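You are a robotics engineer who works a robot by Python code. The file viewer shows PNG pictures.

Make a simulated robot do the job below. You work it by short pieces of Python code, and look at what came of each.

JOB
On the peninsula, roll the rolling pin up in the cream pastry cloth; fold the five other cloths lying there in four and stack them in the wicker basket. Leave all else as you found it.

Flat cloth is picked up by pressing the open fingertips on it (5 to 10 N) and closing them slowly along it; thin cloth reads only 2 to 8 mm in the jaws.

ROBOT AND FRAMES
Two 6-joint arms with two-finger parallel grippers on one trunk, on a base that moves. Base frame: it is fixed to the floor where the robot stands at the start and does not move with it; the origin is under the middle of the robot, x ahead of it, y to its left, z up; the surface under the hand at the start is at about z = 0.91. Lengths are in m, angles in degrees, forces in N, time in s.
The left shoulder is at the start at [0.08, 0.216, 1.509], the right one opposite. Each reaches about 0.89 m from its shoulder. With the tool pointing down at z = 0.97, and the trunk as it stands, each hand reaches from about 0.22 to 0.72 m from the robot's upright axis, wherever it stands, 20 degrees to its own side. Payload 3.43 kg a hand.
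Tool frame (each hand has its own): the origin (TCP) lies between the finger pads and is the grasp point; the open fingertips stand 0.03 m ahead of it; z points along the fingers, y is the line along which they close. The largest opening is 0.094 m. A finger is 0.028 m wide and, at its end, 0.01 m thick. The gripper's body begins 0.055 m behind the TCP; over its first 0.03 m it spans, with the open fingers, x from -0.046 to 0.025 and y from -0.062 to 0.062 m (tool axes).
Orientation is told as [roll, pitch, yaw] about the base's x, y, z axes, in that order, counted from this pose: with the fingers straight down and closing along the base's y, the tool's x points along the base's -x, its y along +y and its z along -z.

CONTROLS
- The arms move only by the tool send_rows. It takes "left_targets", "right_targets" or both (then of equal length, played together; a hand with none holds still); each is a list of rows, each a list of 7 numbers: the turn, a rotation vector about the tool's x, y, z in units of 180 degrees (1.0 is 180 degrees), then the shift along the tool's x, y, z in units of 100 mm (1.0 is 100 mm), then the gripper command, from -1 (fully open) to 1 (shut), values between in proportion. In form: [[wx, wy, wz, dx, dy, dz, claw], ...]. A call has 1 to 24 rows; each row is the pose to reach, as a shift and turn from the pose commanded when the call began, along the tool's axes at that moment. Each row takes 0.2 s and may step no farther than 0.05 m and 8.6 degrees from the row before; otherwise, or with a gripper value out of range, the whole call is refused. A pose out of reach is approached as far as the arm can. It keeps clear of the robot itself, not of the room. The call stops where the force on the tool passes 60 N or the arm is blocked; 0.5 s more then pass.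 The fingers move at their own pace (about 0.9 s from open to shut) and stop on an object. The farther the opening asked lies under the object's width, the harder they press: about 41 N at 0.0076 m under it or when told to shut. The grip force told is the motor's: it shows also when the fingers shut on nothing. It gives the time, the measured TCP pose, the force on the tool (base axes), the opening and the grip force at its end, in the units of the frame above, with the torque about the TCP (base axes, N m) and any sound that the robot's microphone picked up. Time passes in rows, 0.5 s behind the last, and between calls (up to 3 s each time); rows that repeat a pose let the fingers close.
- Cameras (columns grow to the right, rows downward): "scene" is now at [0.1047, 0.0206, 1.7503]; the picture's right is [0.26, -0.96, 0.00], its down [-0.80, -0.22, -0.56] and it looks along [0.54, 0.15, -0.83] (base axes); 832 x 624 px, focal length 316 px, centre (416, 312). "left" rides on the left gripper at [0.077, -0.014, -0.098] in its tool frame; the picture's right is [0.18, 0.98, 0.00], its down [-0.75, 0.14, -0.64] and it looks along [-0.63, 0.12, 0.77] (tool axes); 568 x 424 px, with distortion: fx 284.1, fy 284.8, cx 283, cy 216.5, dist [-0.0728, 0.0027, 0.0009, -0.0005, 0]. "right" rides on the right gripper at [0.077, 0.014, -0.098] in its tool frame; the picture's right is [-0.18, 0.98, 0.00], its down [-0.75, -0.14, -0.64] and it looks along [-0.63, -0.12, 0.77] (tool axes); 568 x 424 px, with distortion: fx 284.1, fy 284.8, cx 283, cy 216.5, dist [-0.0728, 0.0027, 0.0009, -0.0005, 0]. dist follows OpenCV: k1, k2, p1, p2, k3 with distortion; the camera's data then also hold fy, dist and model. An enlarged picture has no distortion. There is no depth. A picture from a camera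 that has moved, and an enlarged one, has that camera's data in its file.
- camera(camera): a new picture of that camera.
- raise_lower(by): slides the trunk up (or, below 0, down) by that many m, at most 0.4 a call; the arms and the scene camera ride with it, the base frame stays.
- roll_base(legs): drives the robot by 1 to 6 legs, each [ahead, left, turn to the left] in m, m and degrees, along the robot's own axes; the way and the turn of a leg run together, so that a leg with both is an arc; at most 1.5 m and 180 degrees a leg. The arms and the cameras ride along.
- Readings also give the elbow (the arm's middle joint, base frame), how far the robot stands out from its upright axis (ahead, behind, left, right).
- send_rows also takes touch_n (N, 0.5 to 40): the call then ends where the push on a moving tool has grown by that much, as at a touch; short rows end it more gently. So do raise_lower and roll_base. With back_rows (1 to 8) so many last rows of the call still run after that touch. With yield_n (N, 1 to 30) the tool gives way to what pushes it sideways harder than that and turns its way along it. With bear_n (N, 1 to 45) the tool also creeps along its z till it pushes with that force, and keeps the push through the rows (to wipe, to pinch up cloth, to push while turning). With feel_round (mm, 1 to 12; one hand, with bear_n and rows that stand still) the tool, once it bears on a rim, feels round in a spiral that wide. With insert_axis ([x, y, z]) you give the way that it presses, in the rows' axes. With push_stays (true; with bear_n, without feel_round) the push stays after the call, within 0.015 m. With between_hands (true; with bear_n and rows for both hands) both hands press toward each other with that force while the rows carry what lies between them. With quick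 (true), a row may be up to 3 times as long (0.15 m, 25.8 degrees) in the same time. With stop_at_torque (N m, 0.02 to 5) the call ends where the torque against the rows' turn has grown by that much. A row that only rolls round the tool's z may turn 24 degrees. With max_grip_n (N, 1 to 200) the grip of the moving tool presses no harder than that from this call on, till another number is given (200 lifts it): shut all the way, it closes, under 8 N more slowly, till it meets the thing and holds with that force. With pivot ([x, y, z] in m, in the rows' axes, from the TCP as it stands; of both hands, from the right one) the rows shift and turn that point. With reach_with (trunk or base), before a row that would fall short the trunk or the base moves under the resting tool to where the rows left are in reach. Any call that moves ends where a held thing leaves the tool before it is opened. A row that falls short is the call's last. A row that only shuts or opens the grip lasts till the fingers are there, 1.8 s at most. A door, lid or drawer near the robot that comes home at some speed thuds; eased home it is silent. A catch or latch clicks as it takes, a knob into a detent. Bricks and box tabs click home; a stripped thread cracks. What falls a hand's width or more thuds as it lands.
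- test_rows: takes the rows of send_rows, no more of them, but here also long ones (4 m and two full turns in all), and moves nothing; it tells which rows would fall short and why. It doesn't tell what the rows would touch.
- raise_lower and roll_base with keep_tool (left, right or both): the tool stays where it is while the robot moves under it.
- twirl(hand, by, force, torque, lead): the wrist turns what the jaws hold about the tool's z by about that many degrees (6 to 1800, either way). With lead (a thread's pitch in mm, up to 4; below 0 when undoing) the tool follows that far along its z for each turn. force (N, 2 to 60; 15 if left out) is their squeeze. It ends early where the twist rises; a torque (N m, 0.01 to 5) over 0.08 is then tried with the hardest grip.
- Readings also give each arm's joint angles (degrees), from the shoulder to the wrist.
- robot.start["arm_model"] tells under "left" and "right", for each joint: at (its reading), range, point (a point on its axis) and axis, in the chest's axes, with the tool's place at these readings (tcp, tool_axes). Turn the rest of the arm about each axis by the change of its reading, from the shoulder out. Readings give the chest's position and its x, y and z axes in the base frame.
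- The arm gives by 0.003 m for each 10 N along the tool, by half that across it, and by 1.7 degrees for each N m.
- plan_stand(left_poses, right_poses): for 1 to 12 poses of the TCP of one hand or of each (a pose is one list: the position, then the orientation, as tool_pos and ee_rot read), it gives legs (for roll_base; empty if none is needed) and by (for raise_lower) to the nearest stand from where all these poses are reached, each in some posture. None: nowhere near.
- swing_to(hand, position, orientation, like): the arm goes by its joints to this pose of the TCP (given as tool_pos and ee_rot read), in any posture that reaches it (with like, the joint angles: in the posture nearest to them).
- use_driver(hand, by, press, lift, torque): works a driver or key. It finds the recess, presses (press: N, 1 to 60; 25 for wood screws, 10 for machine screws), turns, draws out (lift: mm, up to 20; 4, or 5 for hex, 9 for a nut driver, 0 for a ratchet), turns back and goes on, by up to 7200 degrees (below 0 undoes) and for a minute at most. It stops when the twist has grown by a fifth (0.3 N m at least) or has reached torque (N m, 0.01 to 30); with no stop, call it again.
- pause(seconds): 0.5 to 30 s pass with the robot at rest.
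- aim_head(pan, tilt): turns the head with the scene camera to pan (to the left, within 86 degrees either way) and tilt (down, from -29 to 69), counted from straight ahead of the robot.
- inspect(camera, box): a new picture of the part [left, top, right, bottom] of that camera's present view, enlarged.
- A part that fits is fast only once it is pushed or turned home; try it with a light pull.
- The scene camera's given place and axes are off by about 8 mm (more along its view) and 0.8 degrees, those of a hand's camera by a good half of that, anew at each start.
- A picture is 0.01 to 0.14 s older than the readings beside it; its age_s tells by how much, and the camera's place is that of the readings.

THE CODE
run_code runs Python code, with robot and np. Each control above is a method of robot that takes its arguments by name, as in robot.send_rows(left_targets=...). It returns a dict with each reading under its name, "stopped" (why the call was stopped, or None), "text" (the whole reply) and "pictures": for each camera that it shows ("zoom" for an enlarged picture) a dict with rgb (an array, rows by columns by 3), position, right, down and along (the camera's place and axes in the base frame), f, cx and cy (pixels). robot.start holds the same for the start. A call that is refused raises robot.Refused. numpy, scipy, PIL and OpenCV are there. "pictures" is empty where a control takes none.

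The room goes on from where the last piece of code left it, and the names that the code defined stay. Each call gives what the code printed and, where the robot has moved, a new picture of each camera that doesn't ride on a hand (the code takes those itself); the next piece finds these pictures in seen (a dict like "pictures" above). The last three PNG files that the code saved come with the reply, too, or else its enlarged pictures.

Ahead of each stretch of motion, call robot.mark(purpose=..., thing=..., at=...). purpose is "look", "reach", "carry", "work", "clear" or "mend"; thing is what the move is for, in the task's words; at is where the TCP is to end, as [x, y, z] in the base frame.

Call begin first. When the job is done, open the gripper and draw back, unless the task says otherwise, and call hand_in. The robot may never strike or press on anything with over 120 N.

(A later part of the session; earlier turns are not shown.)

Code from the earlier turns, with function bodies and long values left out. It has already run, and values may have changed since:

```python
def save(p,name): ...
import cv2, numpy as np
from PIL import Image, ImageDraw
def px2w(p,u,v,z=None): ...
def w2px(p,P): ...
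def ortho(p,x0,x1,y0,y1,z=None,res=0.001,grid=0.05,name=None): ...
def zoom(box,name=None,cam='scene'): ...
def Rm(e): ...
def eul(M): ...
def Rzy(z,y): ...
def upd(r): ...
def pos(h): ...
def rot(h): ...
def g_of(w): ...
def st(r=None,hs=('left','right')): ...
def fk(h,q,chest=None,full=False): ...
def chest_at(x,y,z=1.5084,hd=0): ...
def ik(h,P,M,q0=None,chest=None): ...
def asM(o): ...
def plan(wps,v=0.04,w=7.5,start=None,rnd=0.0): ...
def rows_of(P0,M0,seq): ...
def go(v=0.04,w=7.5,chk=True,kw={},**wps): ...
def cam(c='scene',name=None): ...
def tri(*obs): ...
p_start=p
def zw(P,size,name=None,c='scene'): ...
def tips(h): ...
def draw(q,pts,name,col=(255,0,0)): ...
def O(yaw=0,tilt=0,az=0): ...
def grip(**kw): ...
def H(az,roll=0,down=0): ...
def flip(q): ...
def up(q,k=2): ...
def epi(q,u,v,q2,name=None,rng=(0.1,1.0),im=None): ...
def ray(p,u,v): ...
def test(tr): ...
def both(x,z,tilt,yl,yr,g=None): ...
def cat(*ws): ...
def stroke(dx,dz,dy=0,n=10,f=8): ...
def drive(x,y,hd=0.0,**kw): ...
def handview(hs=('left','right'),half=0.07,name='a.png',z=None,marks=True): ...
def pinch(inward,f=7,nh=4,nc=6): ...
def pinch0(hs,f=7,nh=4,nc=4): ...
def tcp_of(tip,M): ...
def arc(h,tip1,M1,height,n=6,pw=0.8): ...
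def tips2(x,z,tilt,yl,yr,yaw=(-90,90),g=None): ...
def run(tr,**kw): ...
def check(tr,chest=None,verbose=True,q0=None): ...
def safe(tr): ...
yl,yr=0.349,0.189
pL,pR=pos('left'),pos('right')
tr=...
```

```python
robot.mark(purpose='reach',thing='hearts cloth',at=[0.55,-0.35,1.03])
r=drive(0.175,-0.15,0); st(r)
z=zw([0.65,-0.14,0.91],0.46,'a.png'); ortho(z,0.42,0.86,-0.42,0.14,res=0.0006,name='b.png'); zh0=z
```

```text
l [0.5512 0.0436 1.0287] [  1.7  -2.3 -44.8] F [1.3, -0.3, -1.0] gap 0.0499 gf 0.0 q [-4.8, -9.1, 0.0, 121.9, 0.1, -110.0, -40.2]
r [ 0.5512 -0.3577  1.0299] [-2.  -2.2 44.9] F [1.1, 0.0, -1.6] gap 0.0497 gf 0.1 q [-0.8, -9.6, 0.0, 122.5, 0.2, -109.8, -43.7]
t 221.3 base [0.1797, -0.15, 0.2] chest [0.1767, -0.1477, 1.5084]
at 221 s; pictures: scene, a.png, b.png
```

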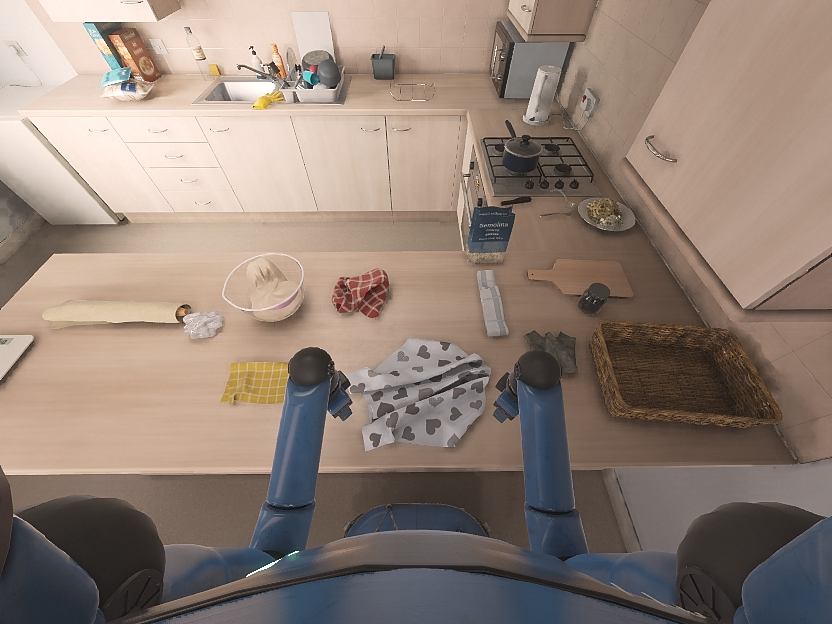

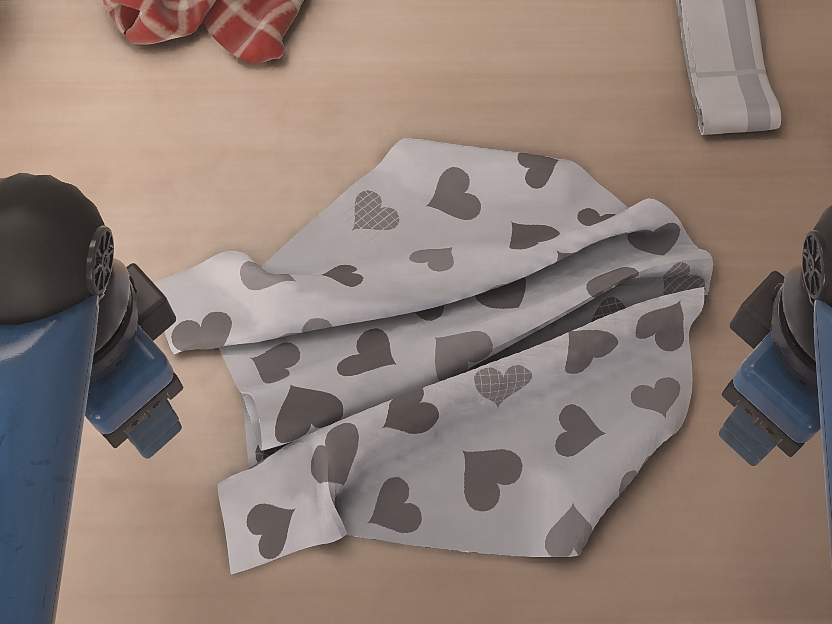

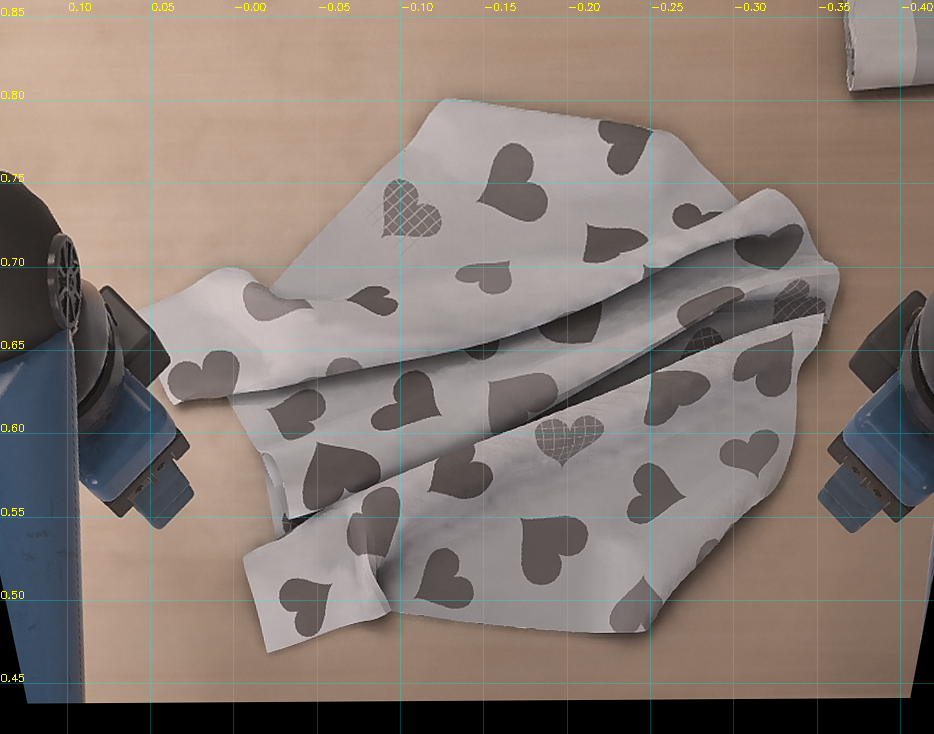

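```python
zw([0.58,-0.01,0.91],0.27,'a.png')
zb0=zw([0.67,-0.85,0.96],0.5,'b.png')
zw([0.62,-0.29,0.91],0.3,'c.png');
```

```text
at 221 s; pictures: a.png, b.png, c.png
```

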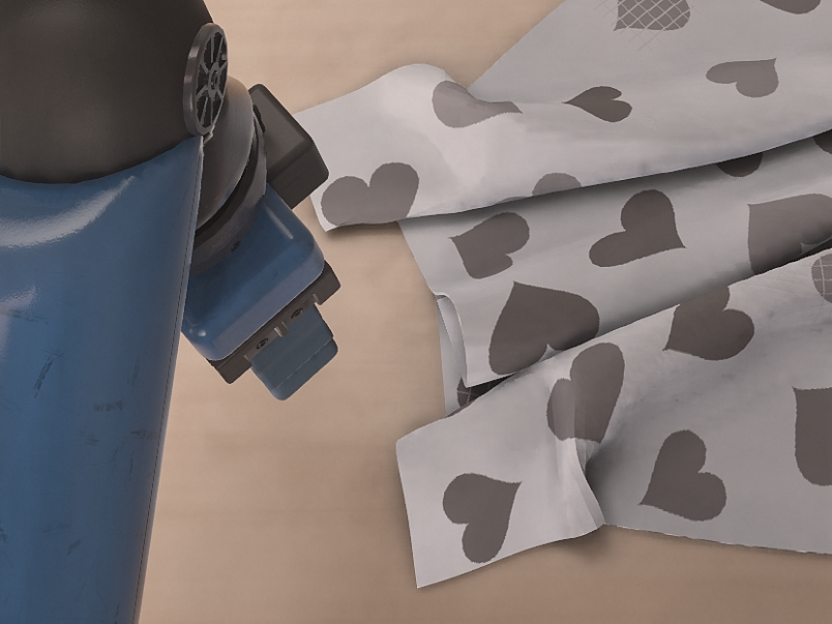

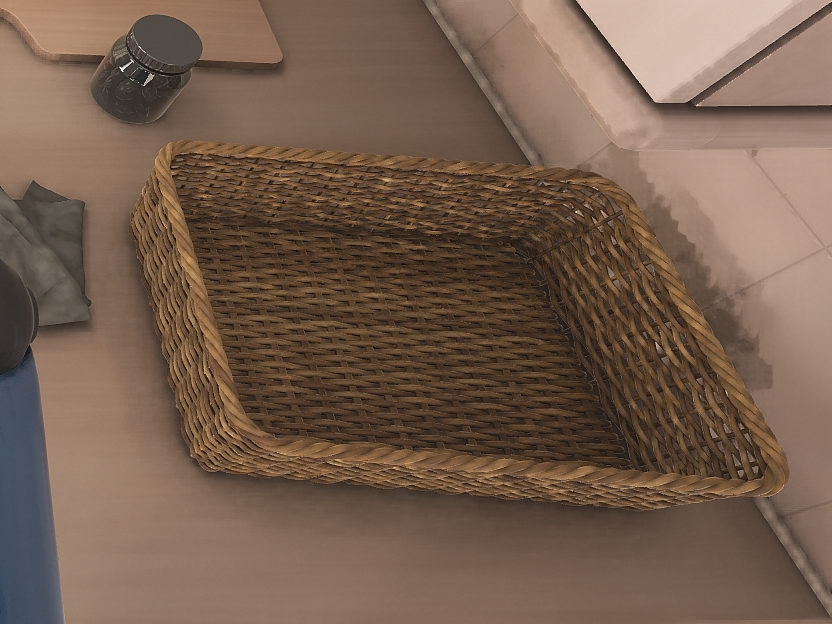

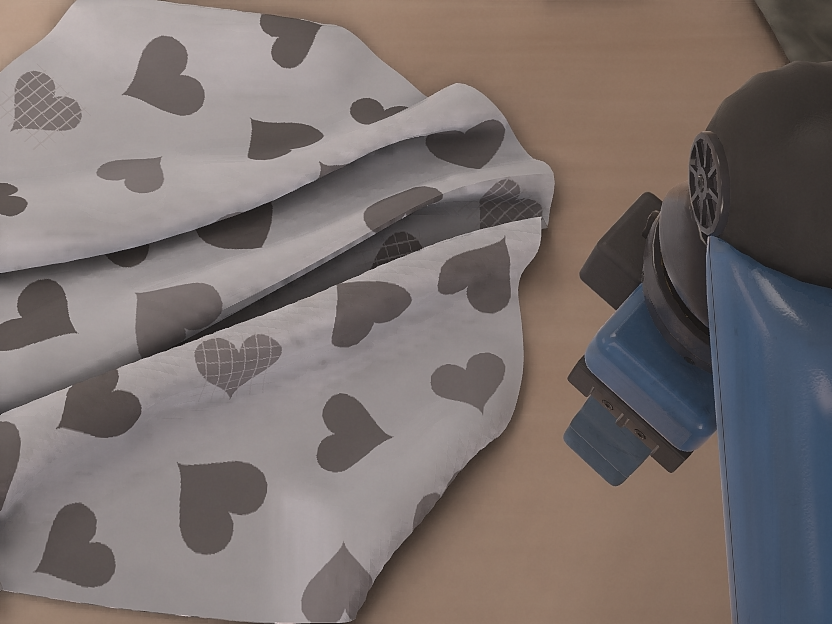

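```python
p=cam(); p_h=p
ims=[ortho(q,0.45,0.9,-1.1,-0.6,z=1.0,res=0.001,grid=0.05) for q in (p_start,p,zb0)]
Image.fromarray(np.hstack(ims)).save('a.png')
print('cab far-bottom corner',tri((p_start,795,153),(p,626,157)))
P,e=tri((p_start,795,153),(p,626,157))
print('cab near corner',px2w(p,750,309,P[2]),px2w(p,832,255,1.6))
print('wall line',px2w(p,700,312),px2w(p,797,462))
print('appliance',px2w(p,614,470,0.0),px2w(p,640,550,0.0),px2w(p,614,470,0.85))
for uv in [(175,218),(515,240),(640,470)]: print(px2w(zb0,*uv,0.92))
```

```text
cab far-bottom corner (array([ 1.1592, -0.7298,  1.2939]), [0.001, 0.001])
cab near corner [ 0.6313 -0.7507  1.2939] [ 0.4482 -0.4334  1.6   ]
wall line [ 0.9064 -1.0826  0.91  ] [ 0.4508 -1.0828  0.91  ]
appliance [ 0.5857 -1.1446  0.    ] [ 0.264  -1.1433  0.    ] [ 0.4404 -0.6607  0.85  ]
[ 0.7816 -0.713   0.92  ]
[ 0.7613 -1.0056  0.92  ]
[ 0.5589 -0.9956  0.92  ]
at 221 s; pictures: a.png
```

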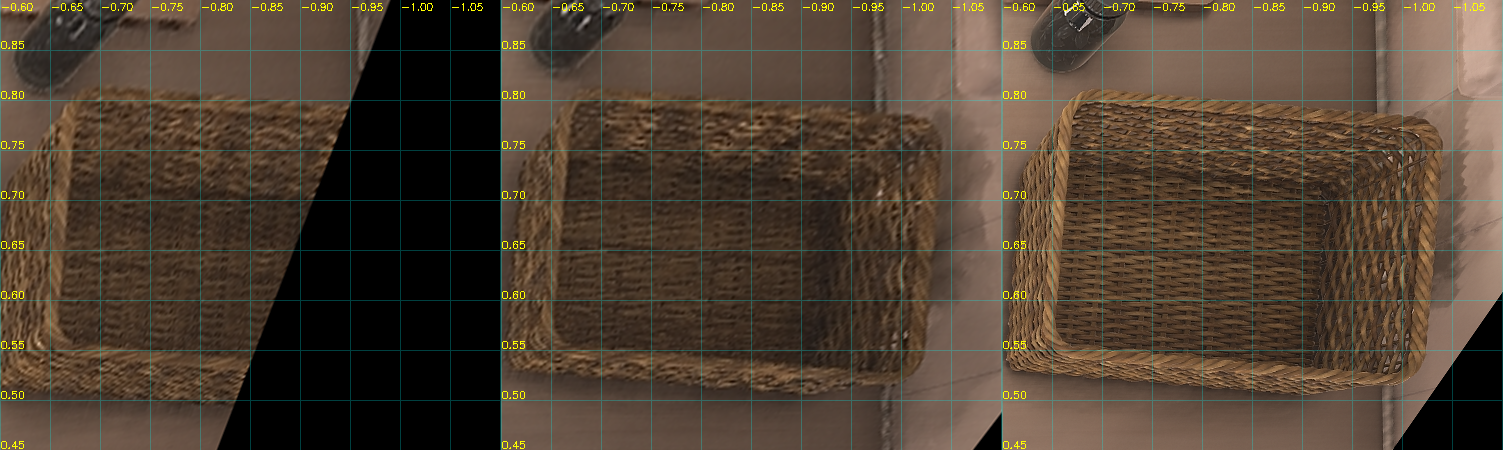

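```python
robot.mark(purpose='reach',thing='hearts cloth',at=[0.675,0.027,0.941])
tr=plan(dict(left=[([0.65,0.04,1.015],O(-125,0),g_of(0.046)),([0.675,0.027,0.975],O(-154,0),None)],right=[([0.50,-0.28,1.02],O(30,0),g_of(0.046)),([0.48,-0.22,1.01],O(15,0),None)]),w=8.3)
if safe(tr):
    r=run(tr); st(r); handview(['left'],half=0.09); cam('left','b.png')
```

```text
l [0.675  0.0246 0.9752] [  -0.2    0.  -154. ] F [1.2, -0.4, 0.0] gap 0.047 gf 0.1 q [-5.9, 10.5, 0.0, 89.9, -0.1, -100.6, -148.4]
r [ 0.4802 -0.222   1.01  ] [-0.2 -0.2 15.1] F [1.7, -1.2, -2.8] gap 0.0466 gf 0.1 q [-32.8, -13.4, 0.0, 122.3, -0.3, -108.8, 17.9]
t 224.7 base [0.1797, -0.1503, 0.2] chest [0.1768, -0.1506, 1.5084]
  > left joints allow a turn about the tool's z of: [20.0, -320.0]
  > right joints allow a turn about the tool's z of: [150.0, -190.0]
at 225 s; pictures: scene, a.png, b.png
```

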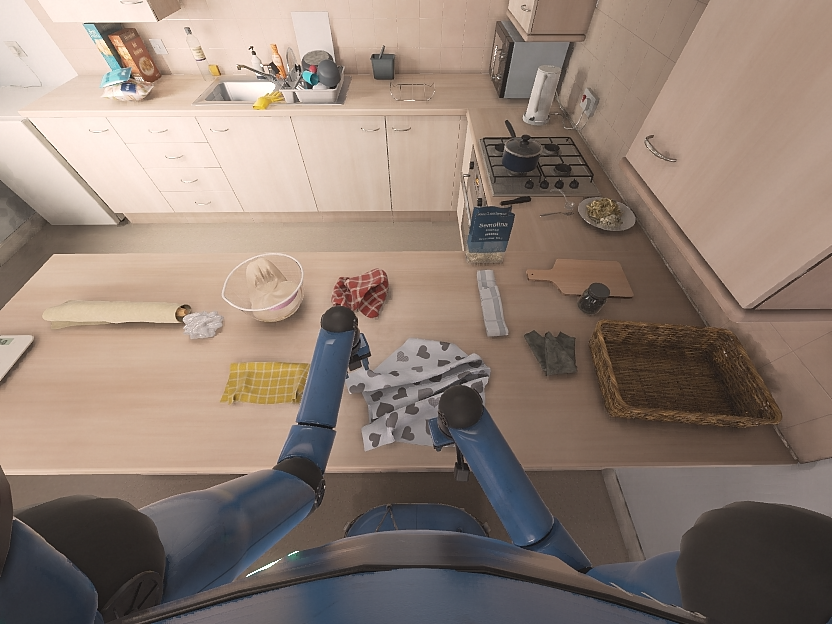

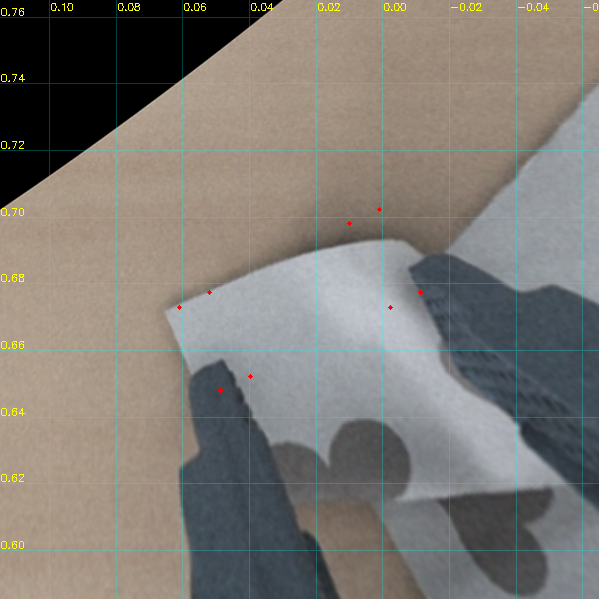

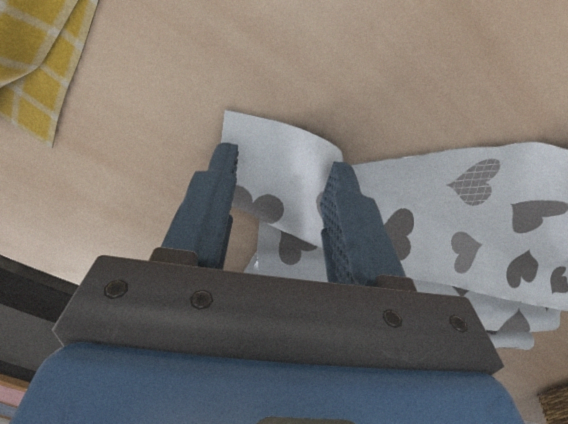

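```python
r=go(left=[([0.671,0.027,0.9435],O(-156,0),None)],v=0.016)
r=pinch0(['left'],nc=3); st(r,['left']); cam('left','b.png')
```

```text
l [0.6718 0.0271 0.9423] [   0.3    0.  -156.3] F [1.6, -1.4, 6.8] gap 0.0085 gf 14.0 q [-5.3, 9.8, 0.0, 84.9, 0.3, -94.6, -151.2]
t 233.7 base [0.1797, -0.1503, 0.2] chest [0.1759, -0.1511, 1.5084]
  > left_mean force: [1.47, -0.98, 6.66]
  > right_mean force: [1.13, -1.04, -3.1]
  > left joints allow a turn about the tool's z of: [20.0, -320.0]
at 234 s; pictures: scene, b.png
```

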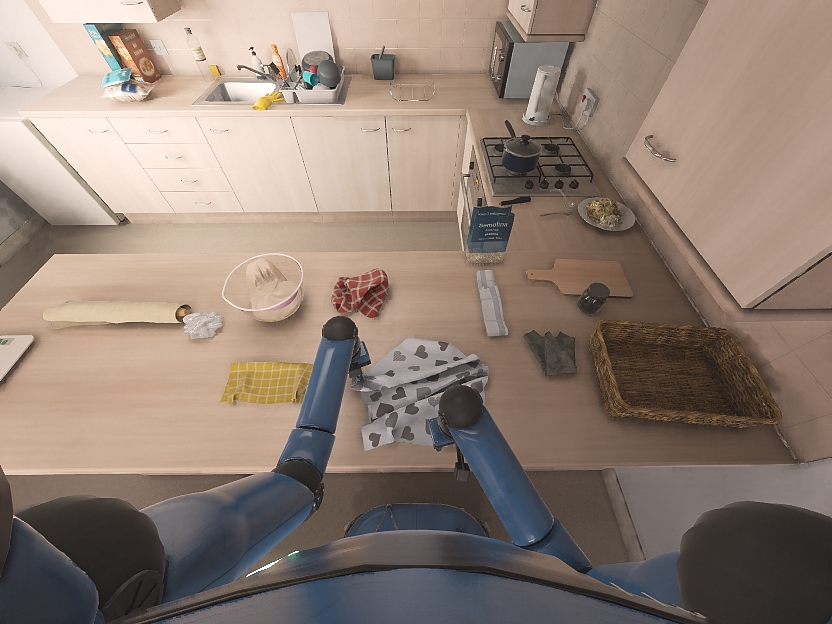

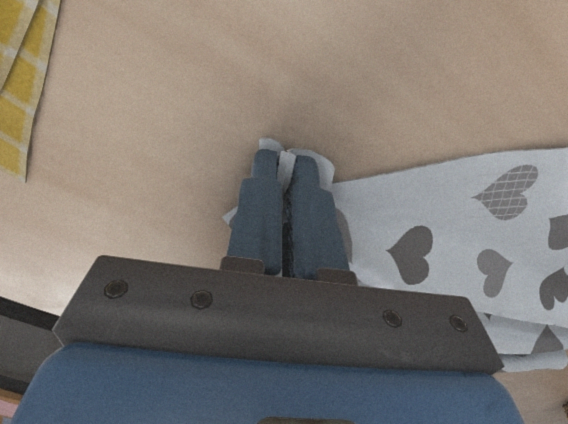

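```python
robot.mark(purpose='reach',thing='hearts cloth',at=[0.493,-0.043,0.941])
tr=plan(dict(left=[([0.68,0.04,0.975],O(-152,0),None),([0.715,0.085,0.985],O(-145,0),None),(None,None,None)],right=[([0.48,-0.18,1.005],O(14,0),None),([0.488,-0.08,0.995],O(13,0),None),([0.492,-0.044,0.975],O(13,0),None)]),v=0.03)
if safe(tr):
    r=run(tr); st(r); handview(['right'],half=0.09); cam('right','b.png')
```

```text
l [0.7142 0.0857 0.9809] [  -0.1    0.2 -144.7] F [0.7, -0.7, 0.6] gap 0.0077 gf 10.5 q [2.2, 16.6, 0.0, 82.7, -0.2, -99.1, -147.1]
r [ 0.4926 -0.0432  0.9757] [ 0.3  0.1 12.6] F [1.1, -1.7, 0.1] gap 0.0466 gf 0.0 q [-53.5, 6.8, 0.0, 94.8, 0.3, -101.5, 41.2]
t 235.8 base [0.1796, -0.1503, 0.1] chest [0.1769, -0.15, 1.5084]
  > left joints allow a turn about the tool's z of: [20.0, -320.0]
  > right joints allow a turn about the tool's z of: [130.0, -210.0]
at 236 s; pictures: scene, a.png, b.png
```

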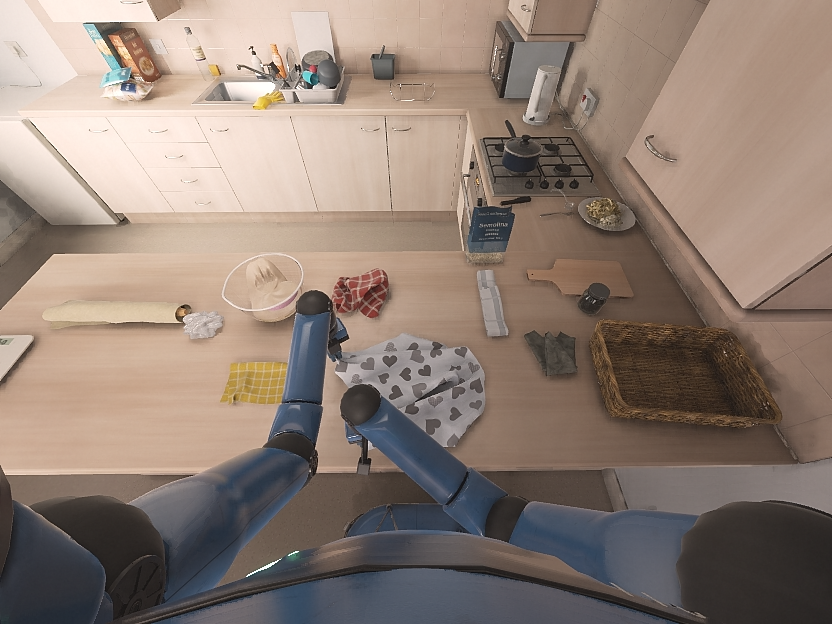

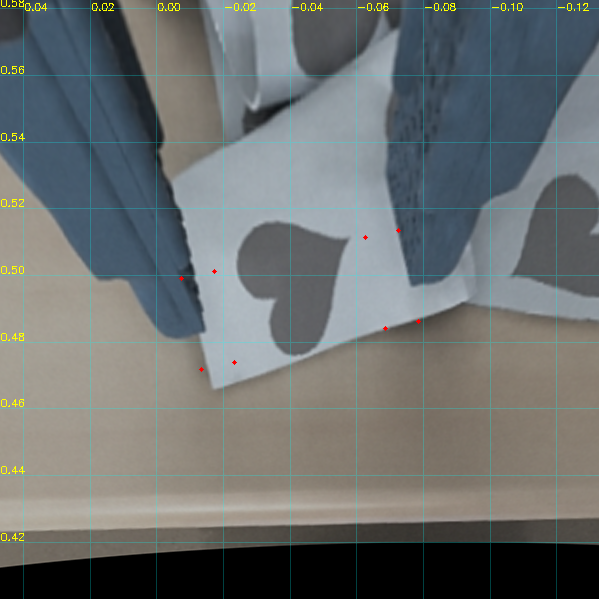

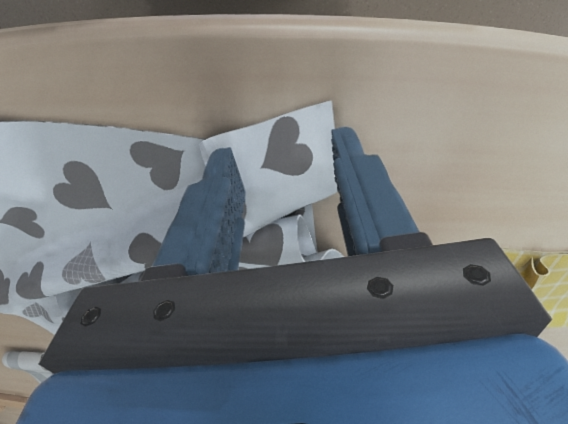

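```python
r=go(right=[([0.493,-0.045,0.9435],O(14,0),None)],v=0.016)
r=pinch0(['right'],nc=4); st(r); cam('right','b.png'); cam('left','a.png');
```

```text
l [0.7133 0.0849 0.9819] [  -0.1    0.3 -144.7] F [1.8, -0.4, 0.8] gap 0.0077 gf 10.7 q [2.1, 16.6, 0.0, 82.7, -0.2, -99.2, -147.1]
r [ 0.4935 -0.0445  0.9414] [ 0.  -0.3 14. ] F [0.9, -0.1, 8.2] gap 0.0068 gf 22.5 q [-53.5, 6.7, 0.0, 88.7, -0.2, -95.3, 39.7]
t 240.4 base [0.1796, -0.1503, 0.2] chest [0.1755, -0.1509, 1.5085]
  > left_mean force: [1.56, -0.11, 0.73]
  > right_mean force: [0.97, 0.03, 6.62]
  > right joints allow a turn about the tool's z of: [130.0, -210.0]
at 240 s; pictures: scene, b.png, a.png
```

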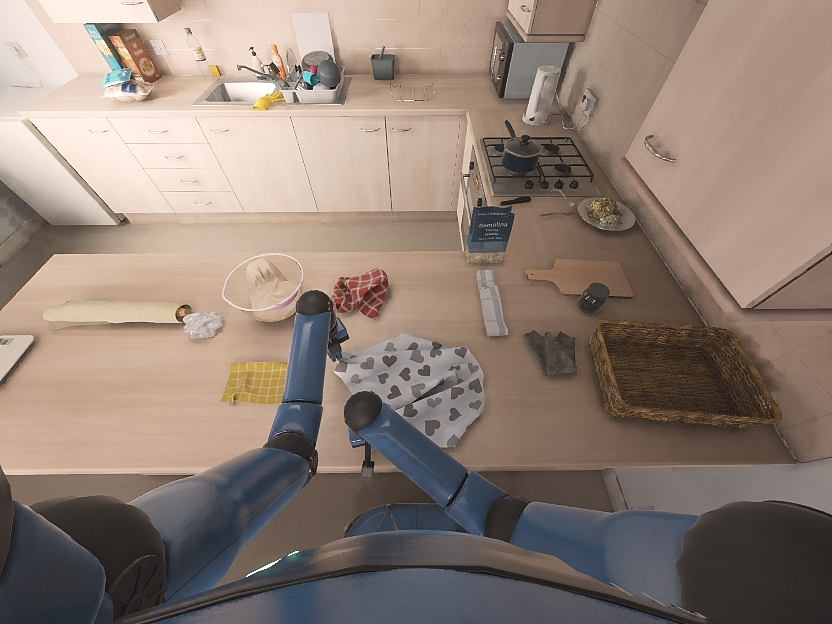

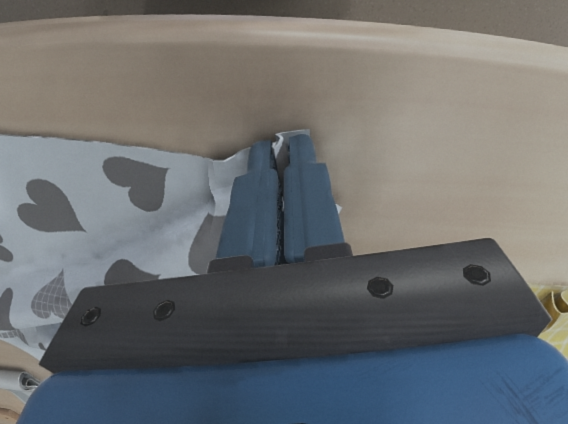

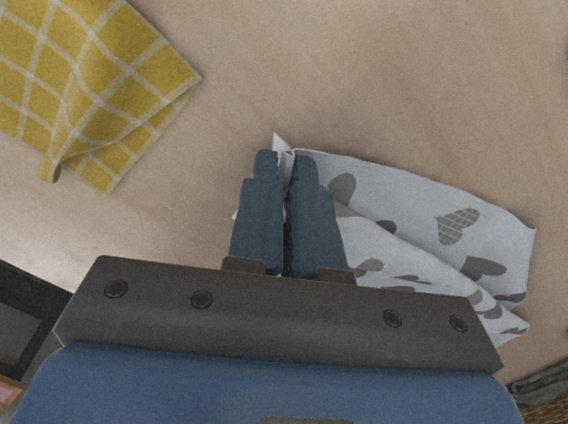

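```python
robot.mark(purpose='work',thing='hearts cloth',at=[0.72,-0.31,1.52])
tr=plan(dict(left=[([0.71,0.06,1.06],O(-135,12),None),([0.72,0.01,1.22],O(-110,45),None),([0.73,0.0,1.38],O(-92,68),None),([0.73,0.0,1.52],O(-90,82),None)],
             right=[([0.52,-0.11,1.04],O(35,8),None),([0.62,-0.25,1.20],O(70,48),None),([0.71,-0.30,1.38],O(88,70),None),([0.73,-0.31,1.52],O(90,82),None)]),v=0.035)
print([round(float(np.linalg.norm(a[0]-b[0])),3) for a,b in zip(tr['left'],tr['right'])])
if safe(tr):
    r=run(tr); st(r)
    zw([0.75,-0.155,1.28],0.62,'a.png')
```

```text
[0.257, 0.256, 0.255, 0.256, 0.255, 0.256, 0.258, 0.26, 0.264, 0.268, 0.273, 0.279, 0.281, 0.283, 0.287, 0.291, 0.295, 0.301, 0.302, 0.304, 0.306, 0.308, 0.31]
l [0.7326 0.001  1.5196] [ 82.1  -0.2 -90.1] F [2.4, -2.4, 1.8] gap 0.007 gf 8.7 q [-13.4, 34.7, 0.0, 144.0, -13.1, -96.6, -89.5]
r [ 0.7334 -0.3094  1.5149] [-81.6   0.   90.2] F [-0.7, -4.5, -2.5] gap 0.0027 gf 40.9 q [-11.3, 33.9, 0.0, 144.5, -11.3, -96.8, -89.6]
t 245.6 base [0.1797, -0.1503, 0.2] chest [0.1768, -0.1504, 1.5084]
  > left joints allow a turn about the tool's z of: [80.0, -260.0]
  > right joints allow a turn about the tool's z of: [260.0, -80.0]
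at 247 s; pictures: scene, a.png
```

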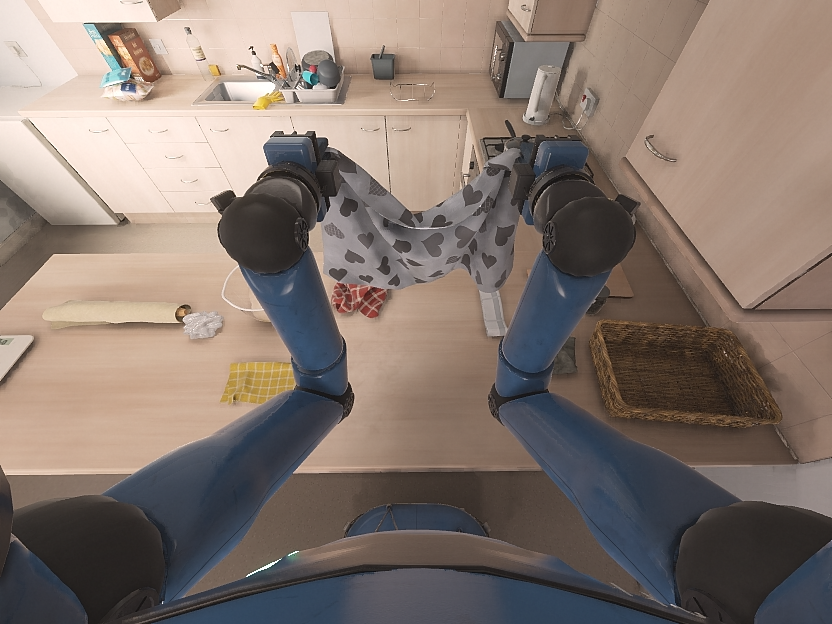

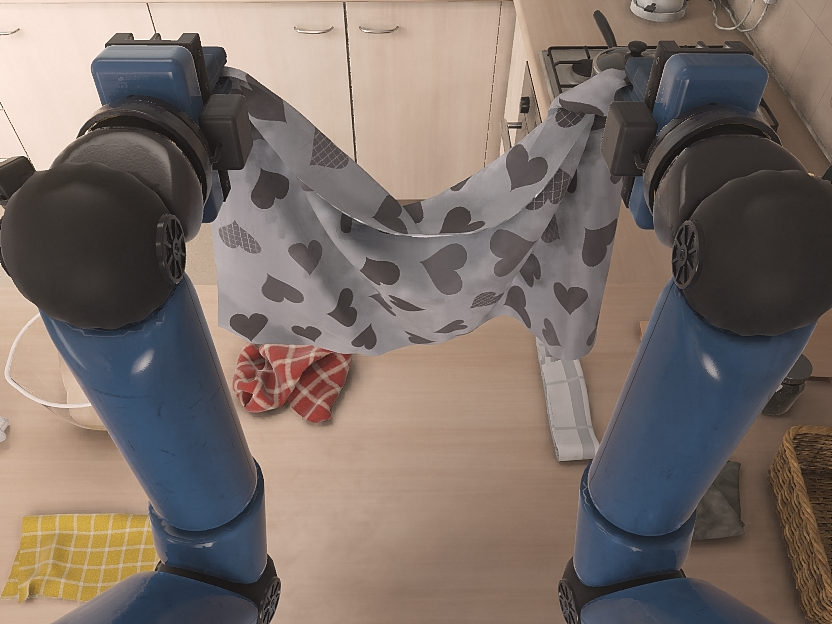

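```python
p=cam()
def onx(q,u,v,x):
    o,d=ray(q,u,v); return o+d*(x-o[0])/d[0]
for uv in [(337,150),(415,213),(515,150),(325,274),(395,289),(508,291)]: print(uv,onx(p,*uv,0.765))
```

```text
(337, 150) [ 0.765  -0.0277  1.5103]
(415, 213) [ 0.765  -0.1454  1.3976]
(515, 150) [ 0.765  -0.2964  1.5111]
(325, 274) [0.765  0.0543 1.2363]
(395, 289) [ 0.765 -0.098  1.186]
(508, 291) [ 0.765  -0.3635  1.1806]
at 250 s; pictures: none, as the robot has not moved
```

```python
robot.mark(purpose='work',thing='hearts cloth',at=[0.66,-0.34,1.33])
tr=plan(cat(tips2(0.69,1.31,68,0.035,-0.335)),v=0.025)
if safe(tr):
    r=run(tr); st(r)
    zw([0.69,-0.15,1.13],0.5,'a.png'); cam('left','b.png'); cam('right','c.png')
```

```text
check left 9 rows err 0.0233 jump 5 elbow z 1.15 end q [ -9.  -2.   0. 147. -10. -77. -85.] (7, array([-10.,   3.,   0., 147., -11., -80., -85.]))
check right 9 rows err 0.0250 jump 5 elbow z 1.15 end q [ -9.  -2.   0. 147. -10. -77. -84.] (7, array([-10.,   3.,   0., 147., -11., -80., -85.]))
at 250 s; pictures: none, as the robot has not moved
```

```python
robot.mark(purpose='work',thing='hearts cloth',at=[0.54,-0.335,1.28])
r=drive(0.075,-0.15,0); 
tr=plan(cat(tips2(0.64,1.38,85,0.025,-0.325),tips2(0.56,1.275,85,0.035,-0.335)),v=0.025)
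if safe(tr):
    r=run(tr); st(r)
    zw([0.56,-0.15,1.1],0.55,'a.png'); cam('left','b.png'); cam('right','c.png')
```

```text
l [0.5356 0.035  1.2761] [ 84.5  -0.1 -90. ] F [2.8, -3.3, 2.0] gap 0.007 gf 8.2 q [-9.5, -22.9, 0.0, 144.6, -15.5, -38.3, -76.7]
r [ 0.5349 -0.336   1.2761] [-84.6  -0.2  90. ] F [-0.4, -5.9, -3.6] gap 0.0027 gf 41.3 q [-9.5, -23.0, 0.0, 144.6, -15.3, -38.1, -76.7]
t 256.8 base [0.0698, -0.1515, 0.0] chest [0.071, -0.15, 1.5084]
  > left joints allow a turn about the tool's z of: [90.0, -250.0]
  > right joints allow a turn about the tool's z of: [250.0, -90.0]
at 260 s; pictures: scene, a.png, b.png, c.png
```

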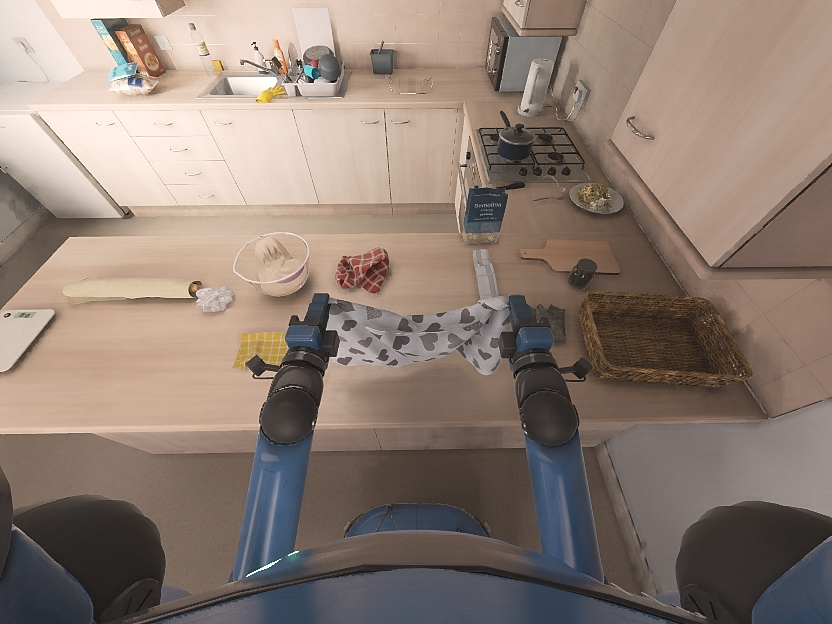

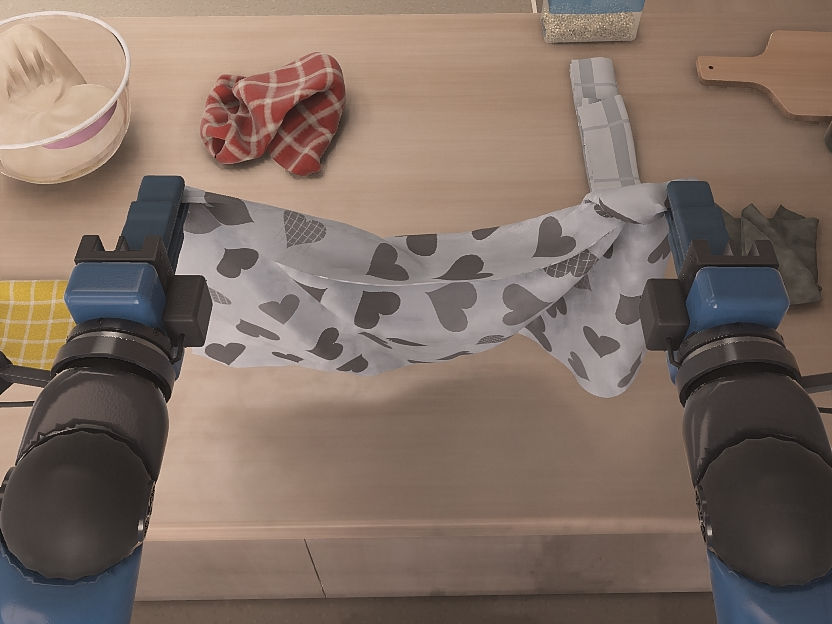

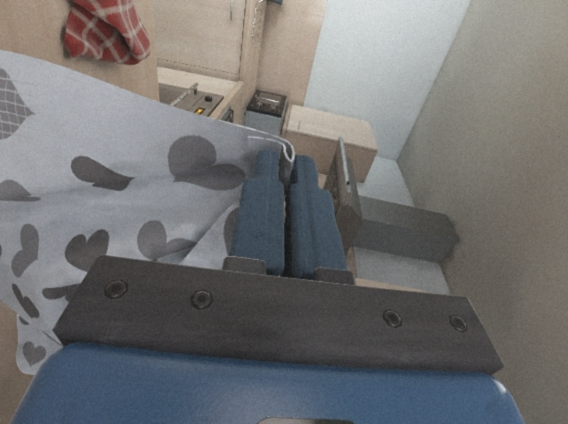

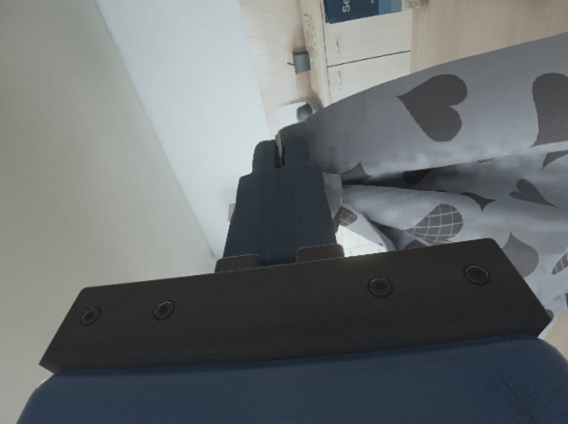

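```python
zoom([455,280,535,380],'a.png')
zoom([310,280,410,380],'b.png')
zr=up(zoom([220,80,470,267],None,'right')); save(zr,'c.png')
```

```text
at 260 s; pictures: a.png, b.png, c.png
```

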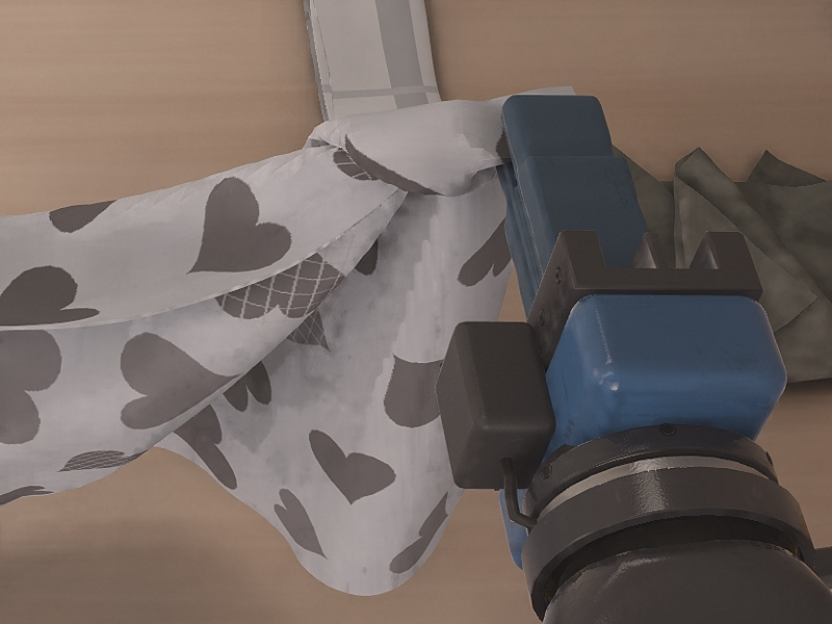

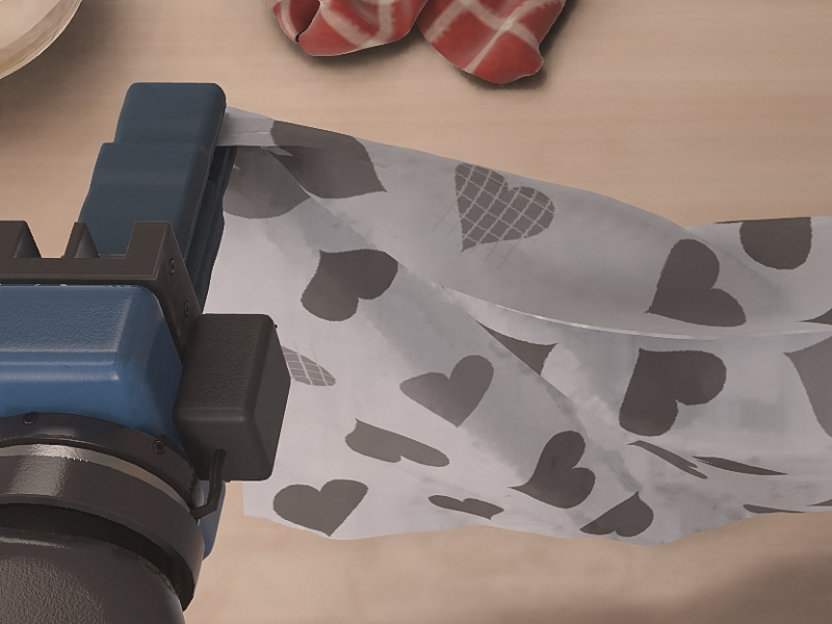

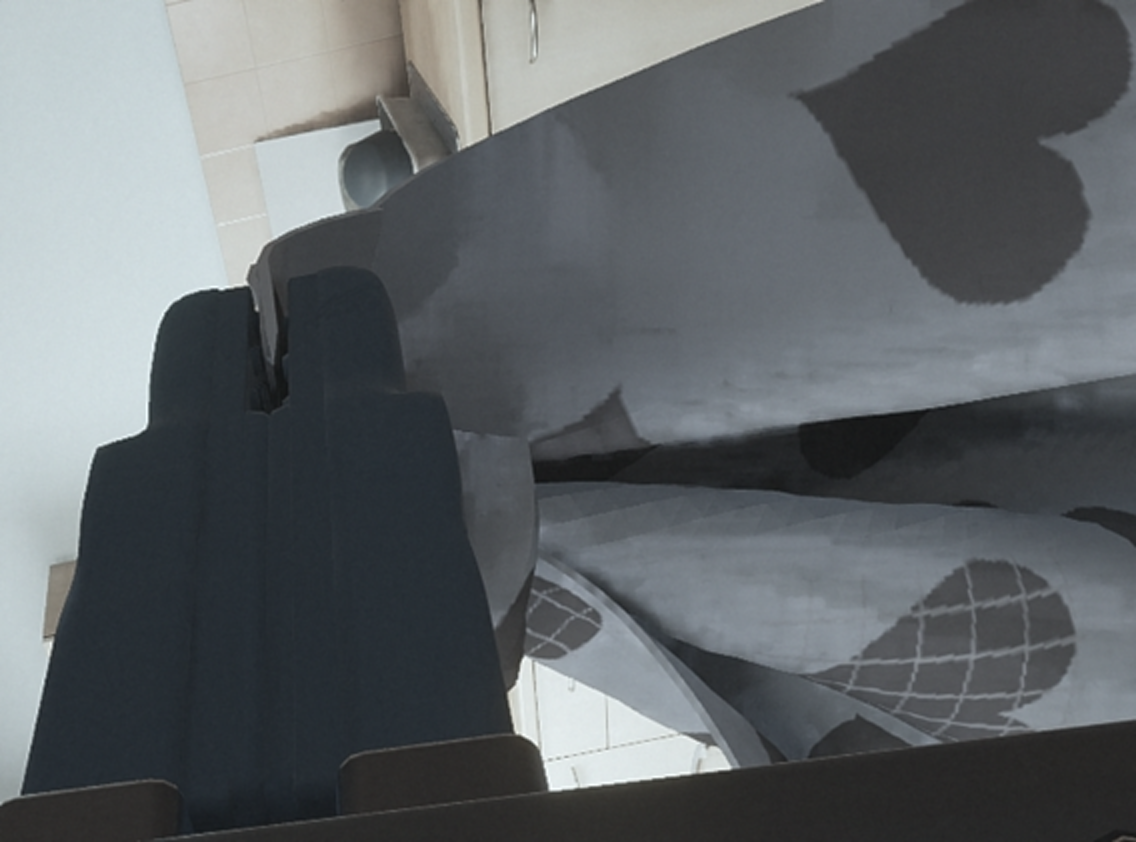

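```python
tr=plan(cat(tips2(0.56,1.285,85,0.06,-0.365)),v=0.008)
r=run(tr); st(r)
zw([0.56,-0.15,1.1],0.55,'a.png'); zr=up(zoom([220,80,470,267],None,'right')); save(zr,'c.png')
```

```text
l [0.5309 0.0595 1.287 ] [ 85.4   0.3 -90.1] F [2.8, -4.4, 1.0] gap 0.007 gf 8.3 q [-1.9, -23.7, 0.0, 146.7, -3.0, -37.6, -87.8]
r [ 0.5309 -0.3645  1.2869] [-85.4   0.4  90. ] F [0.0, -3.2, -2.9] gap 0.0027 gf 41.2 q [-0.5, -23.7, 0.0, 146.6, -0.7, -37.5, -89.8]
t 260.9 base [0.0698, -0.1515, 0.0] chest [0.0717, -0.1501, 1.5084]
  > left joints allow a turn about the tool's z of: [80.0, -260.0]
  > right joints allow a turn about the tool's z of: [260.0, -80.0]
at 263 s; pictures: scene, a.png, c.png
```

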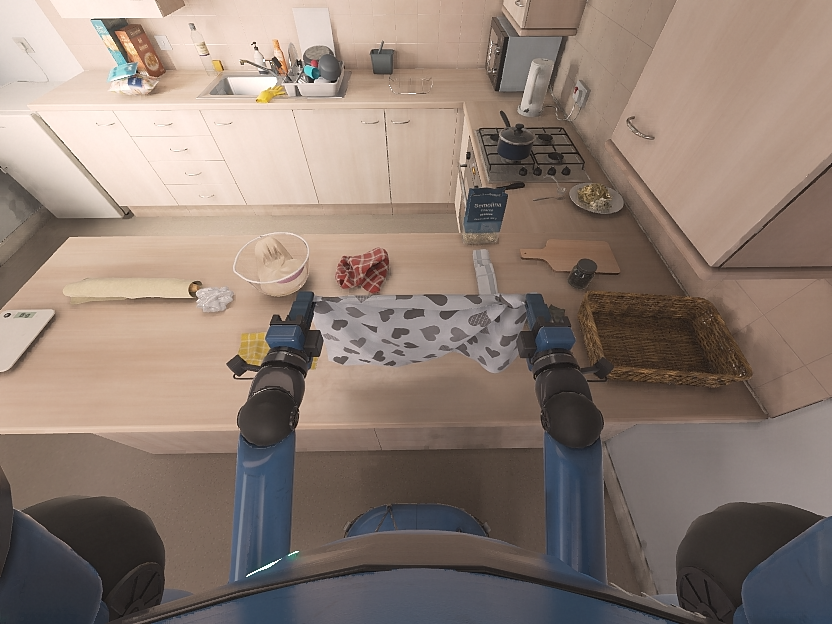

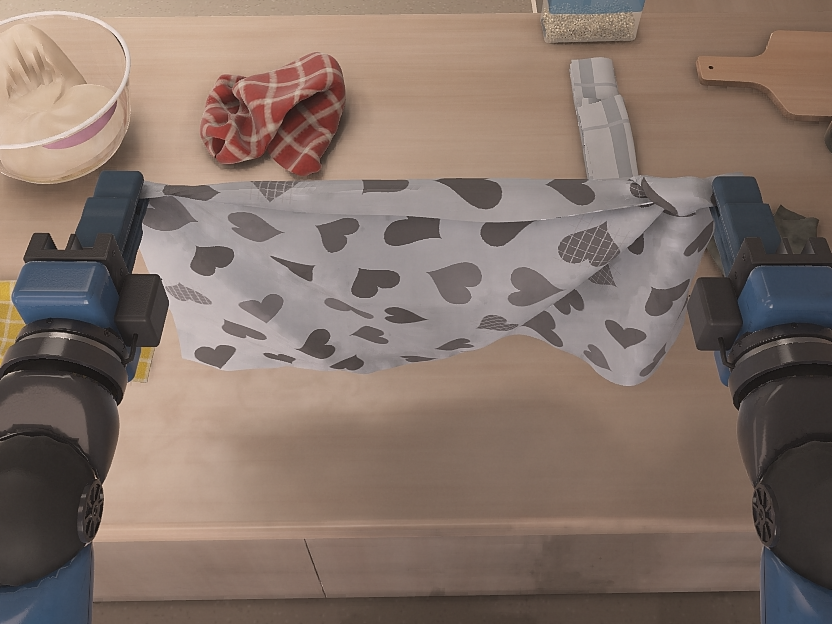

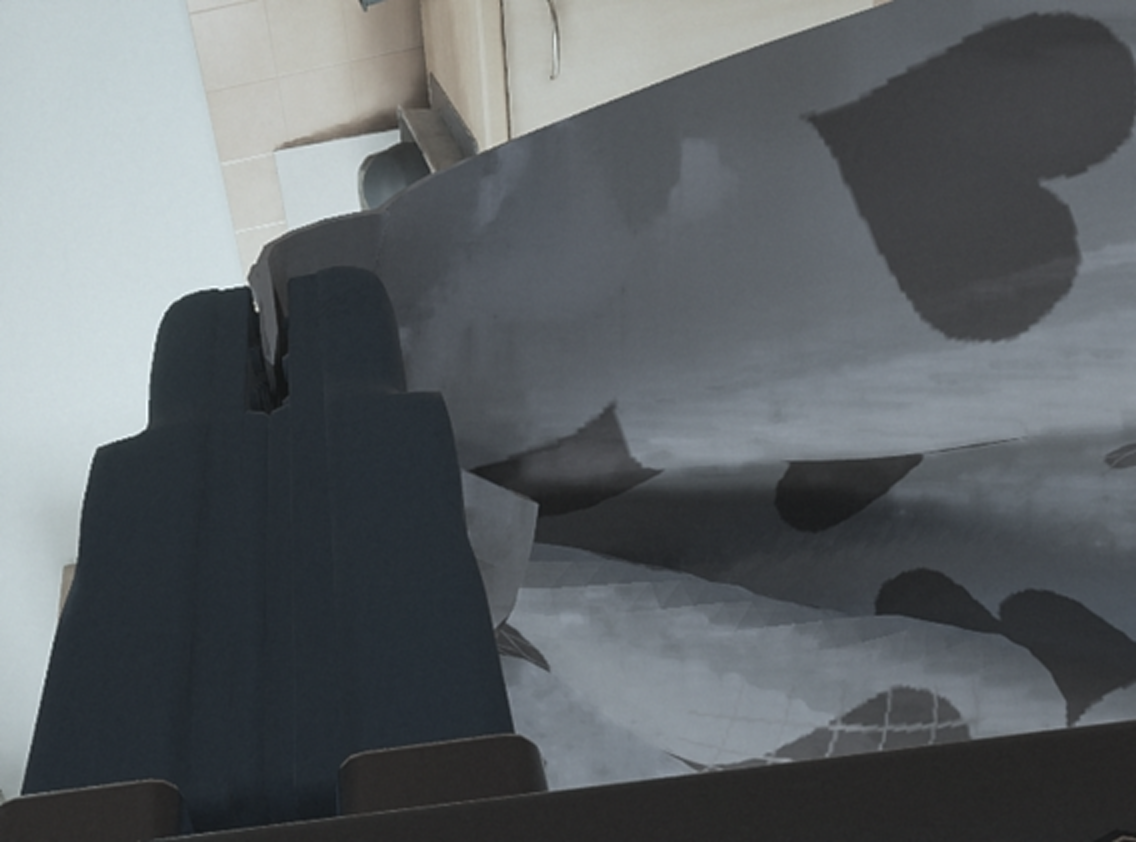

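```python
zoom([470,280,540,332],'a.png')
zl=up(cam('left')); save(zl,'b.png'); save(up(cam('right')),'c.png')
```

```text
at 263 s; pictures: a.png, b.png, c.png
```

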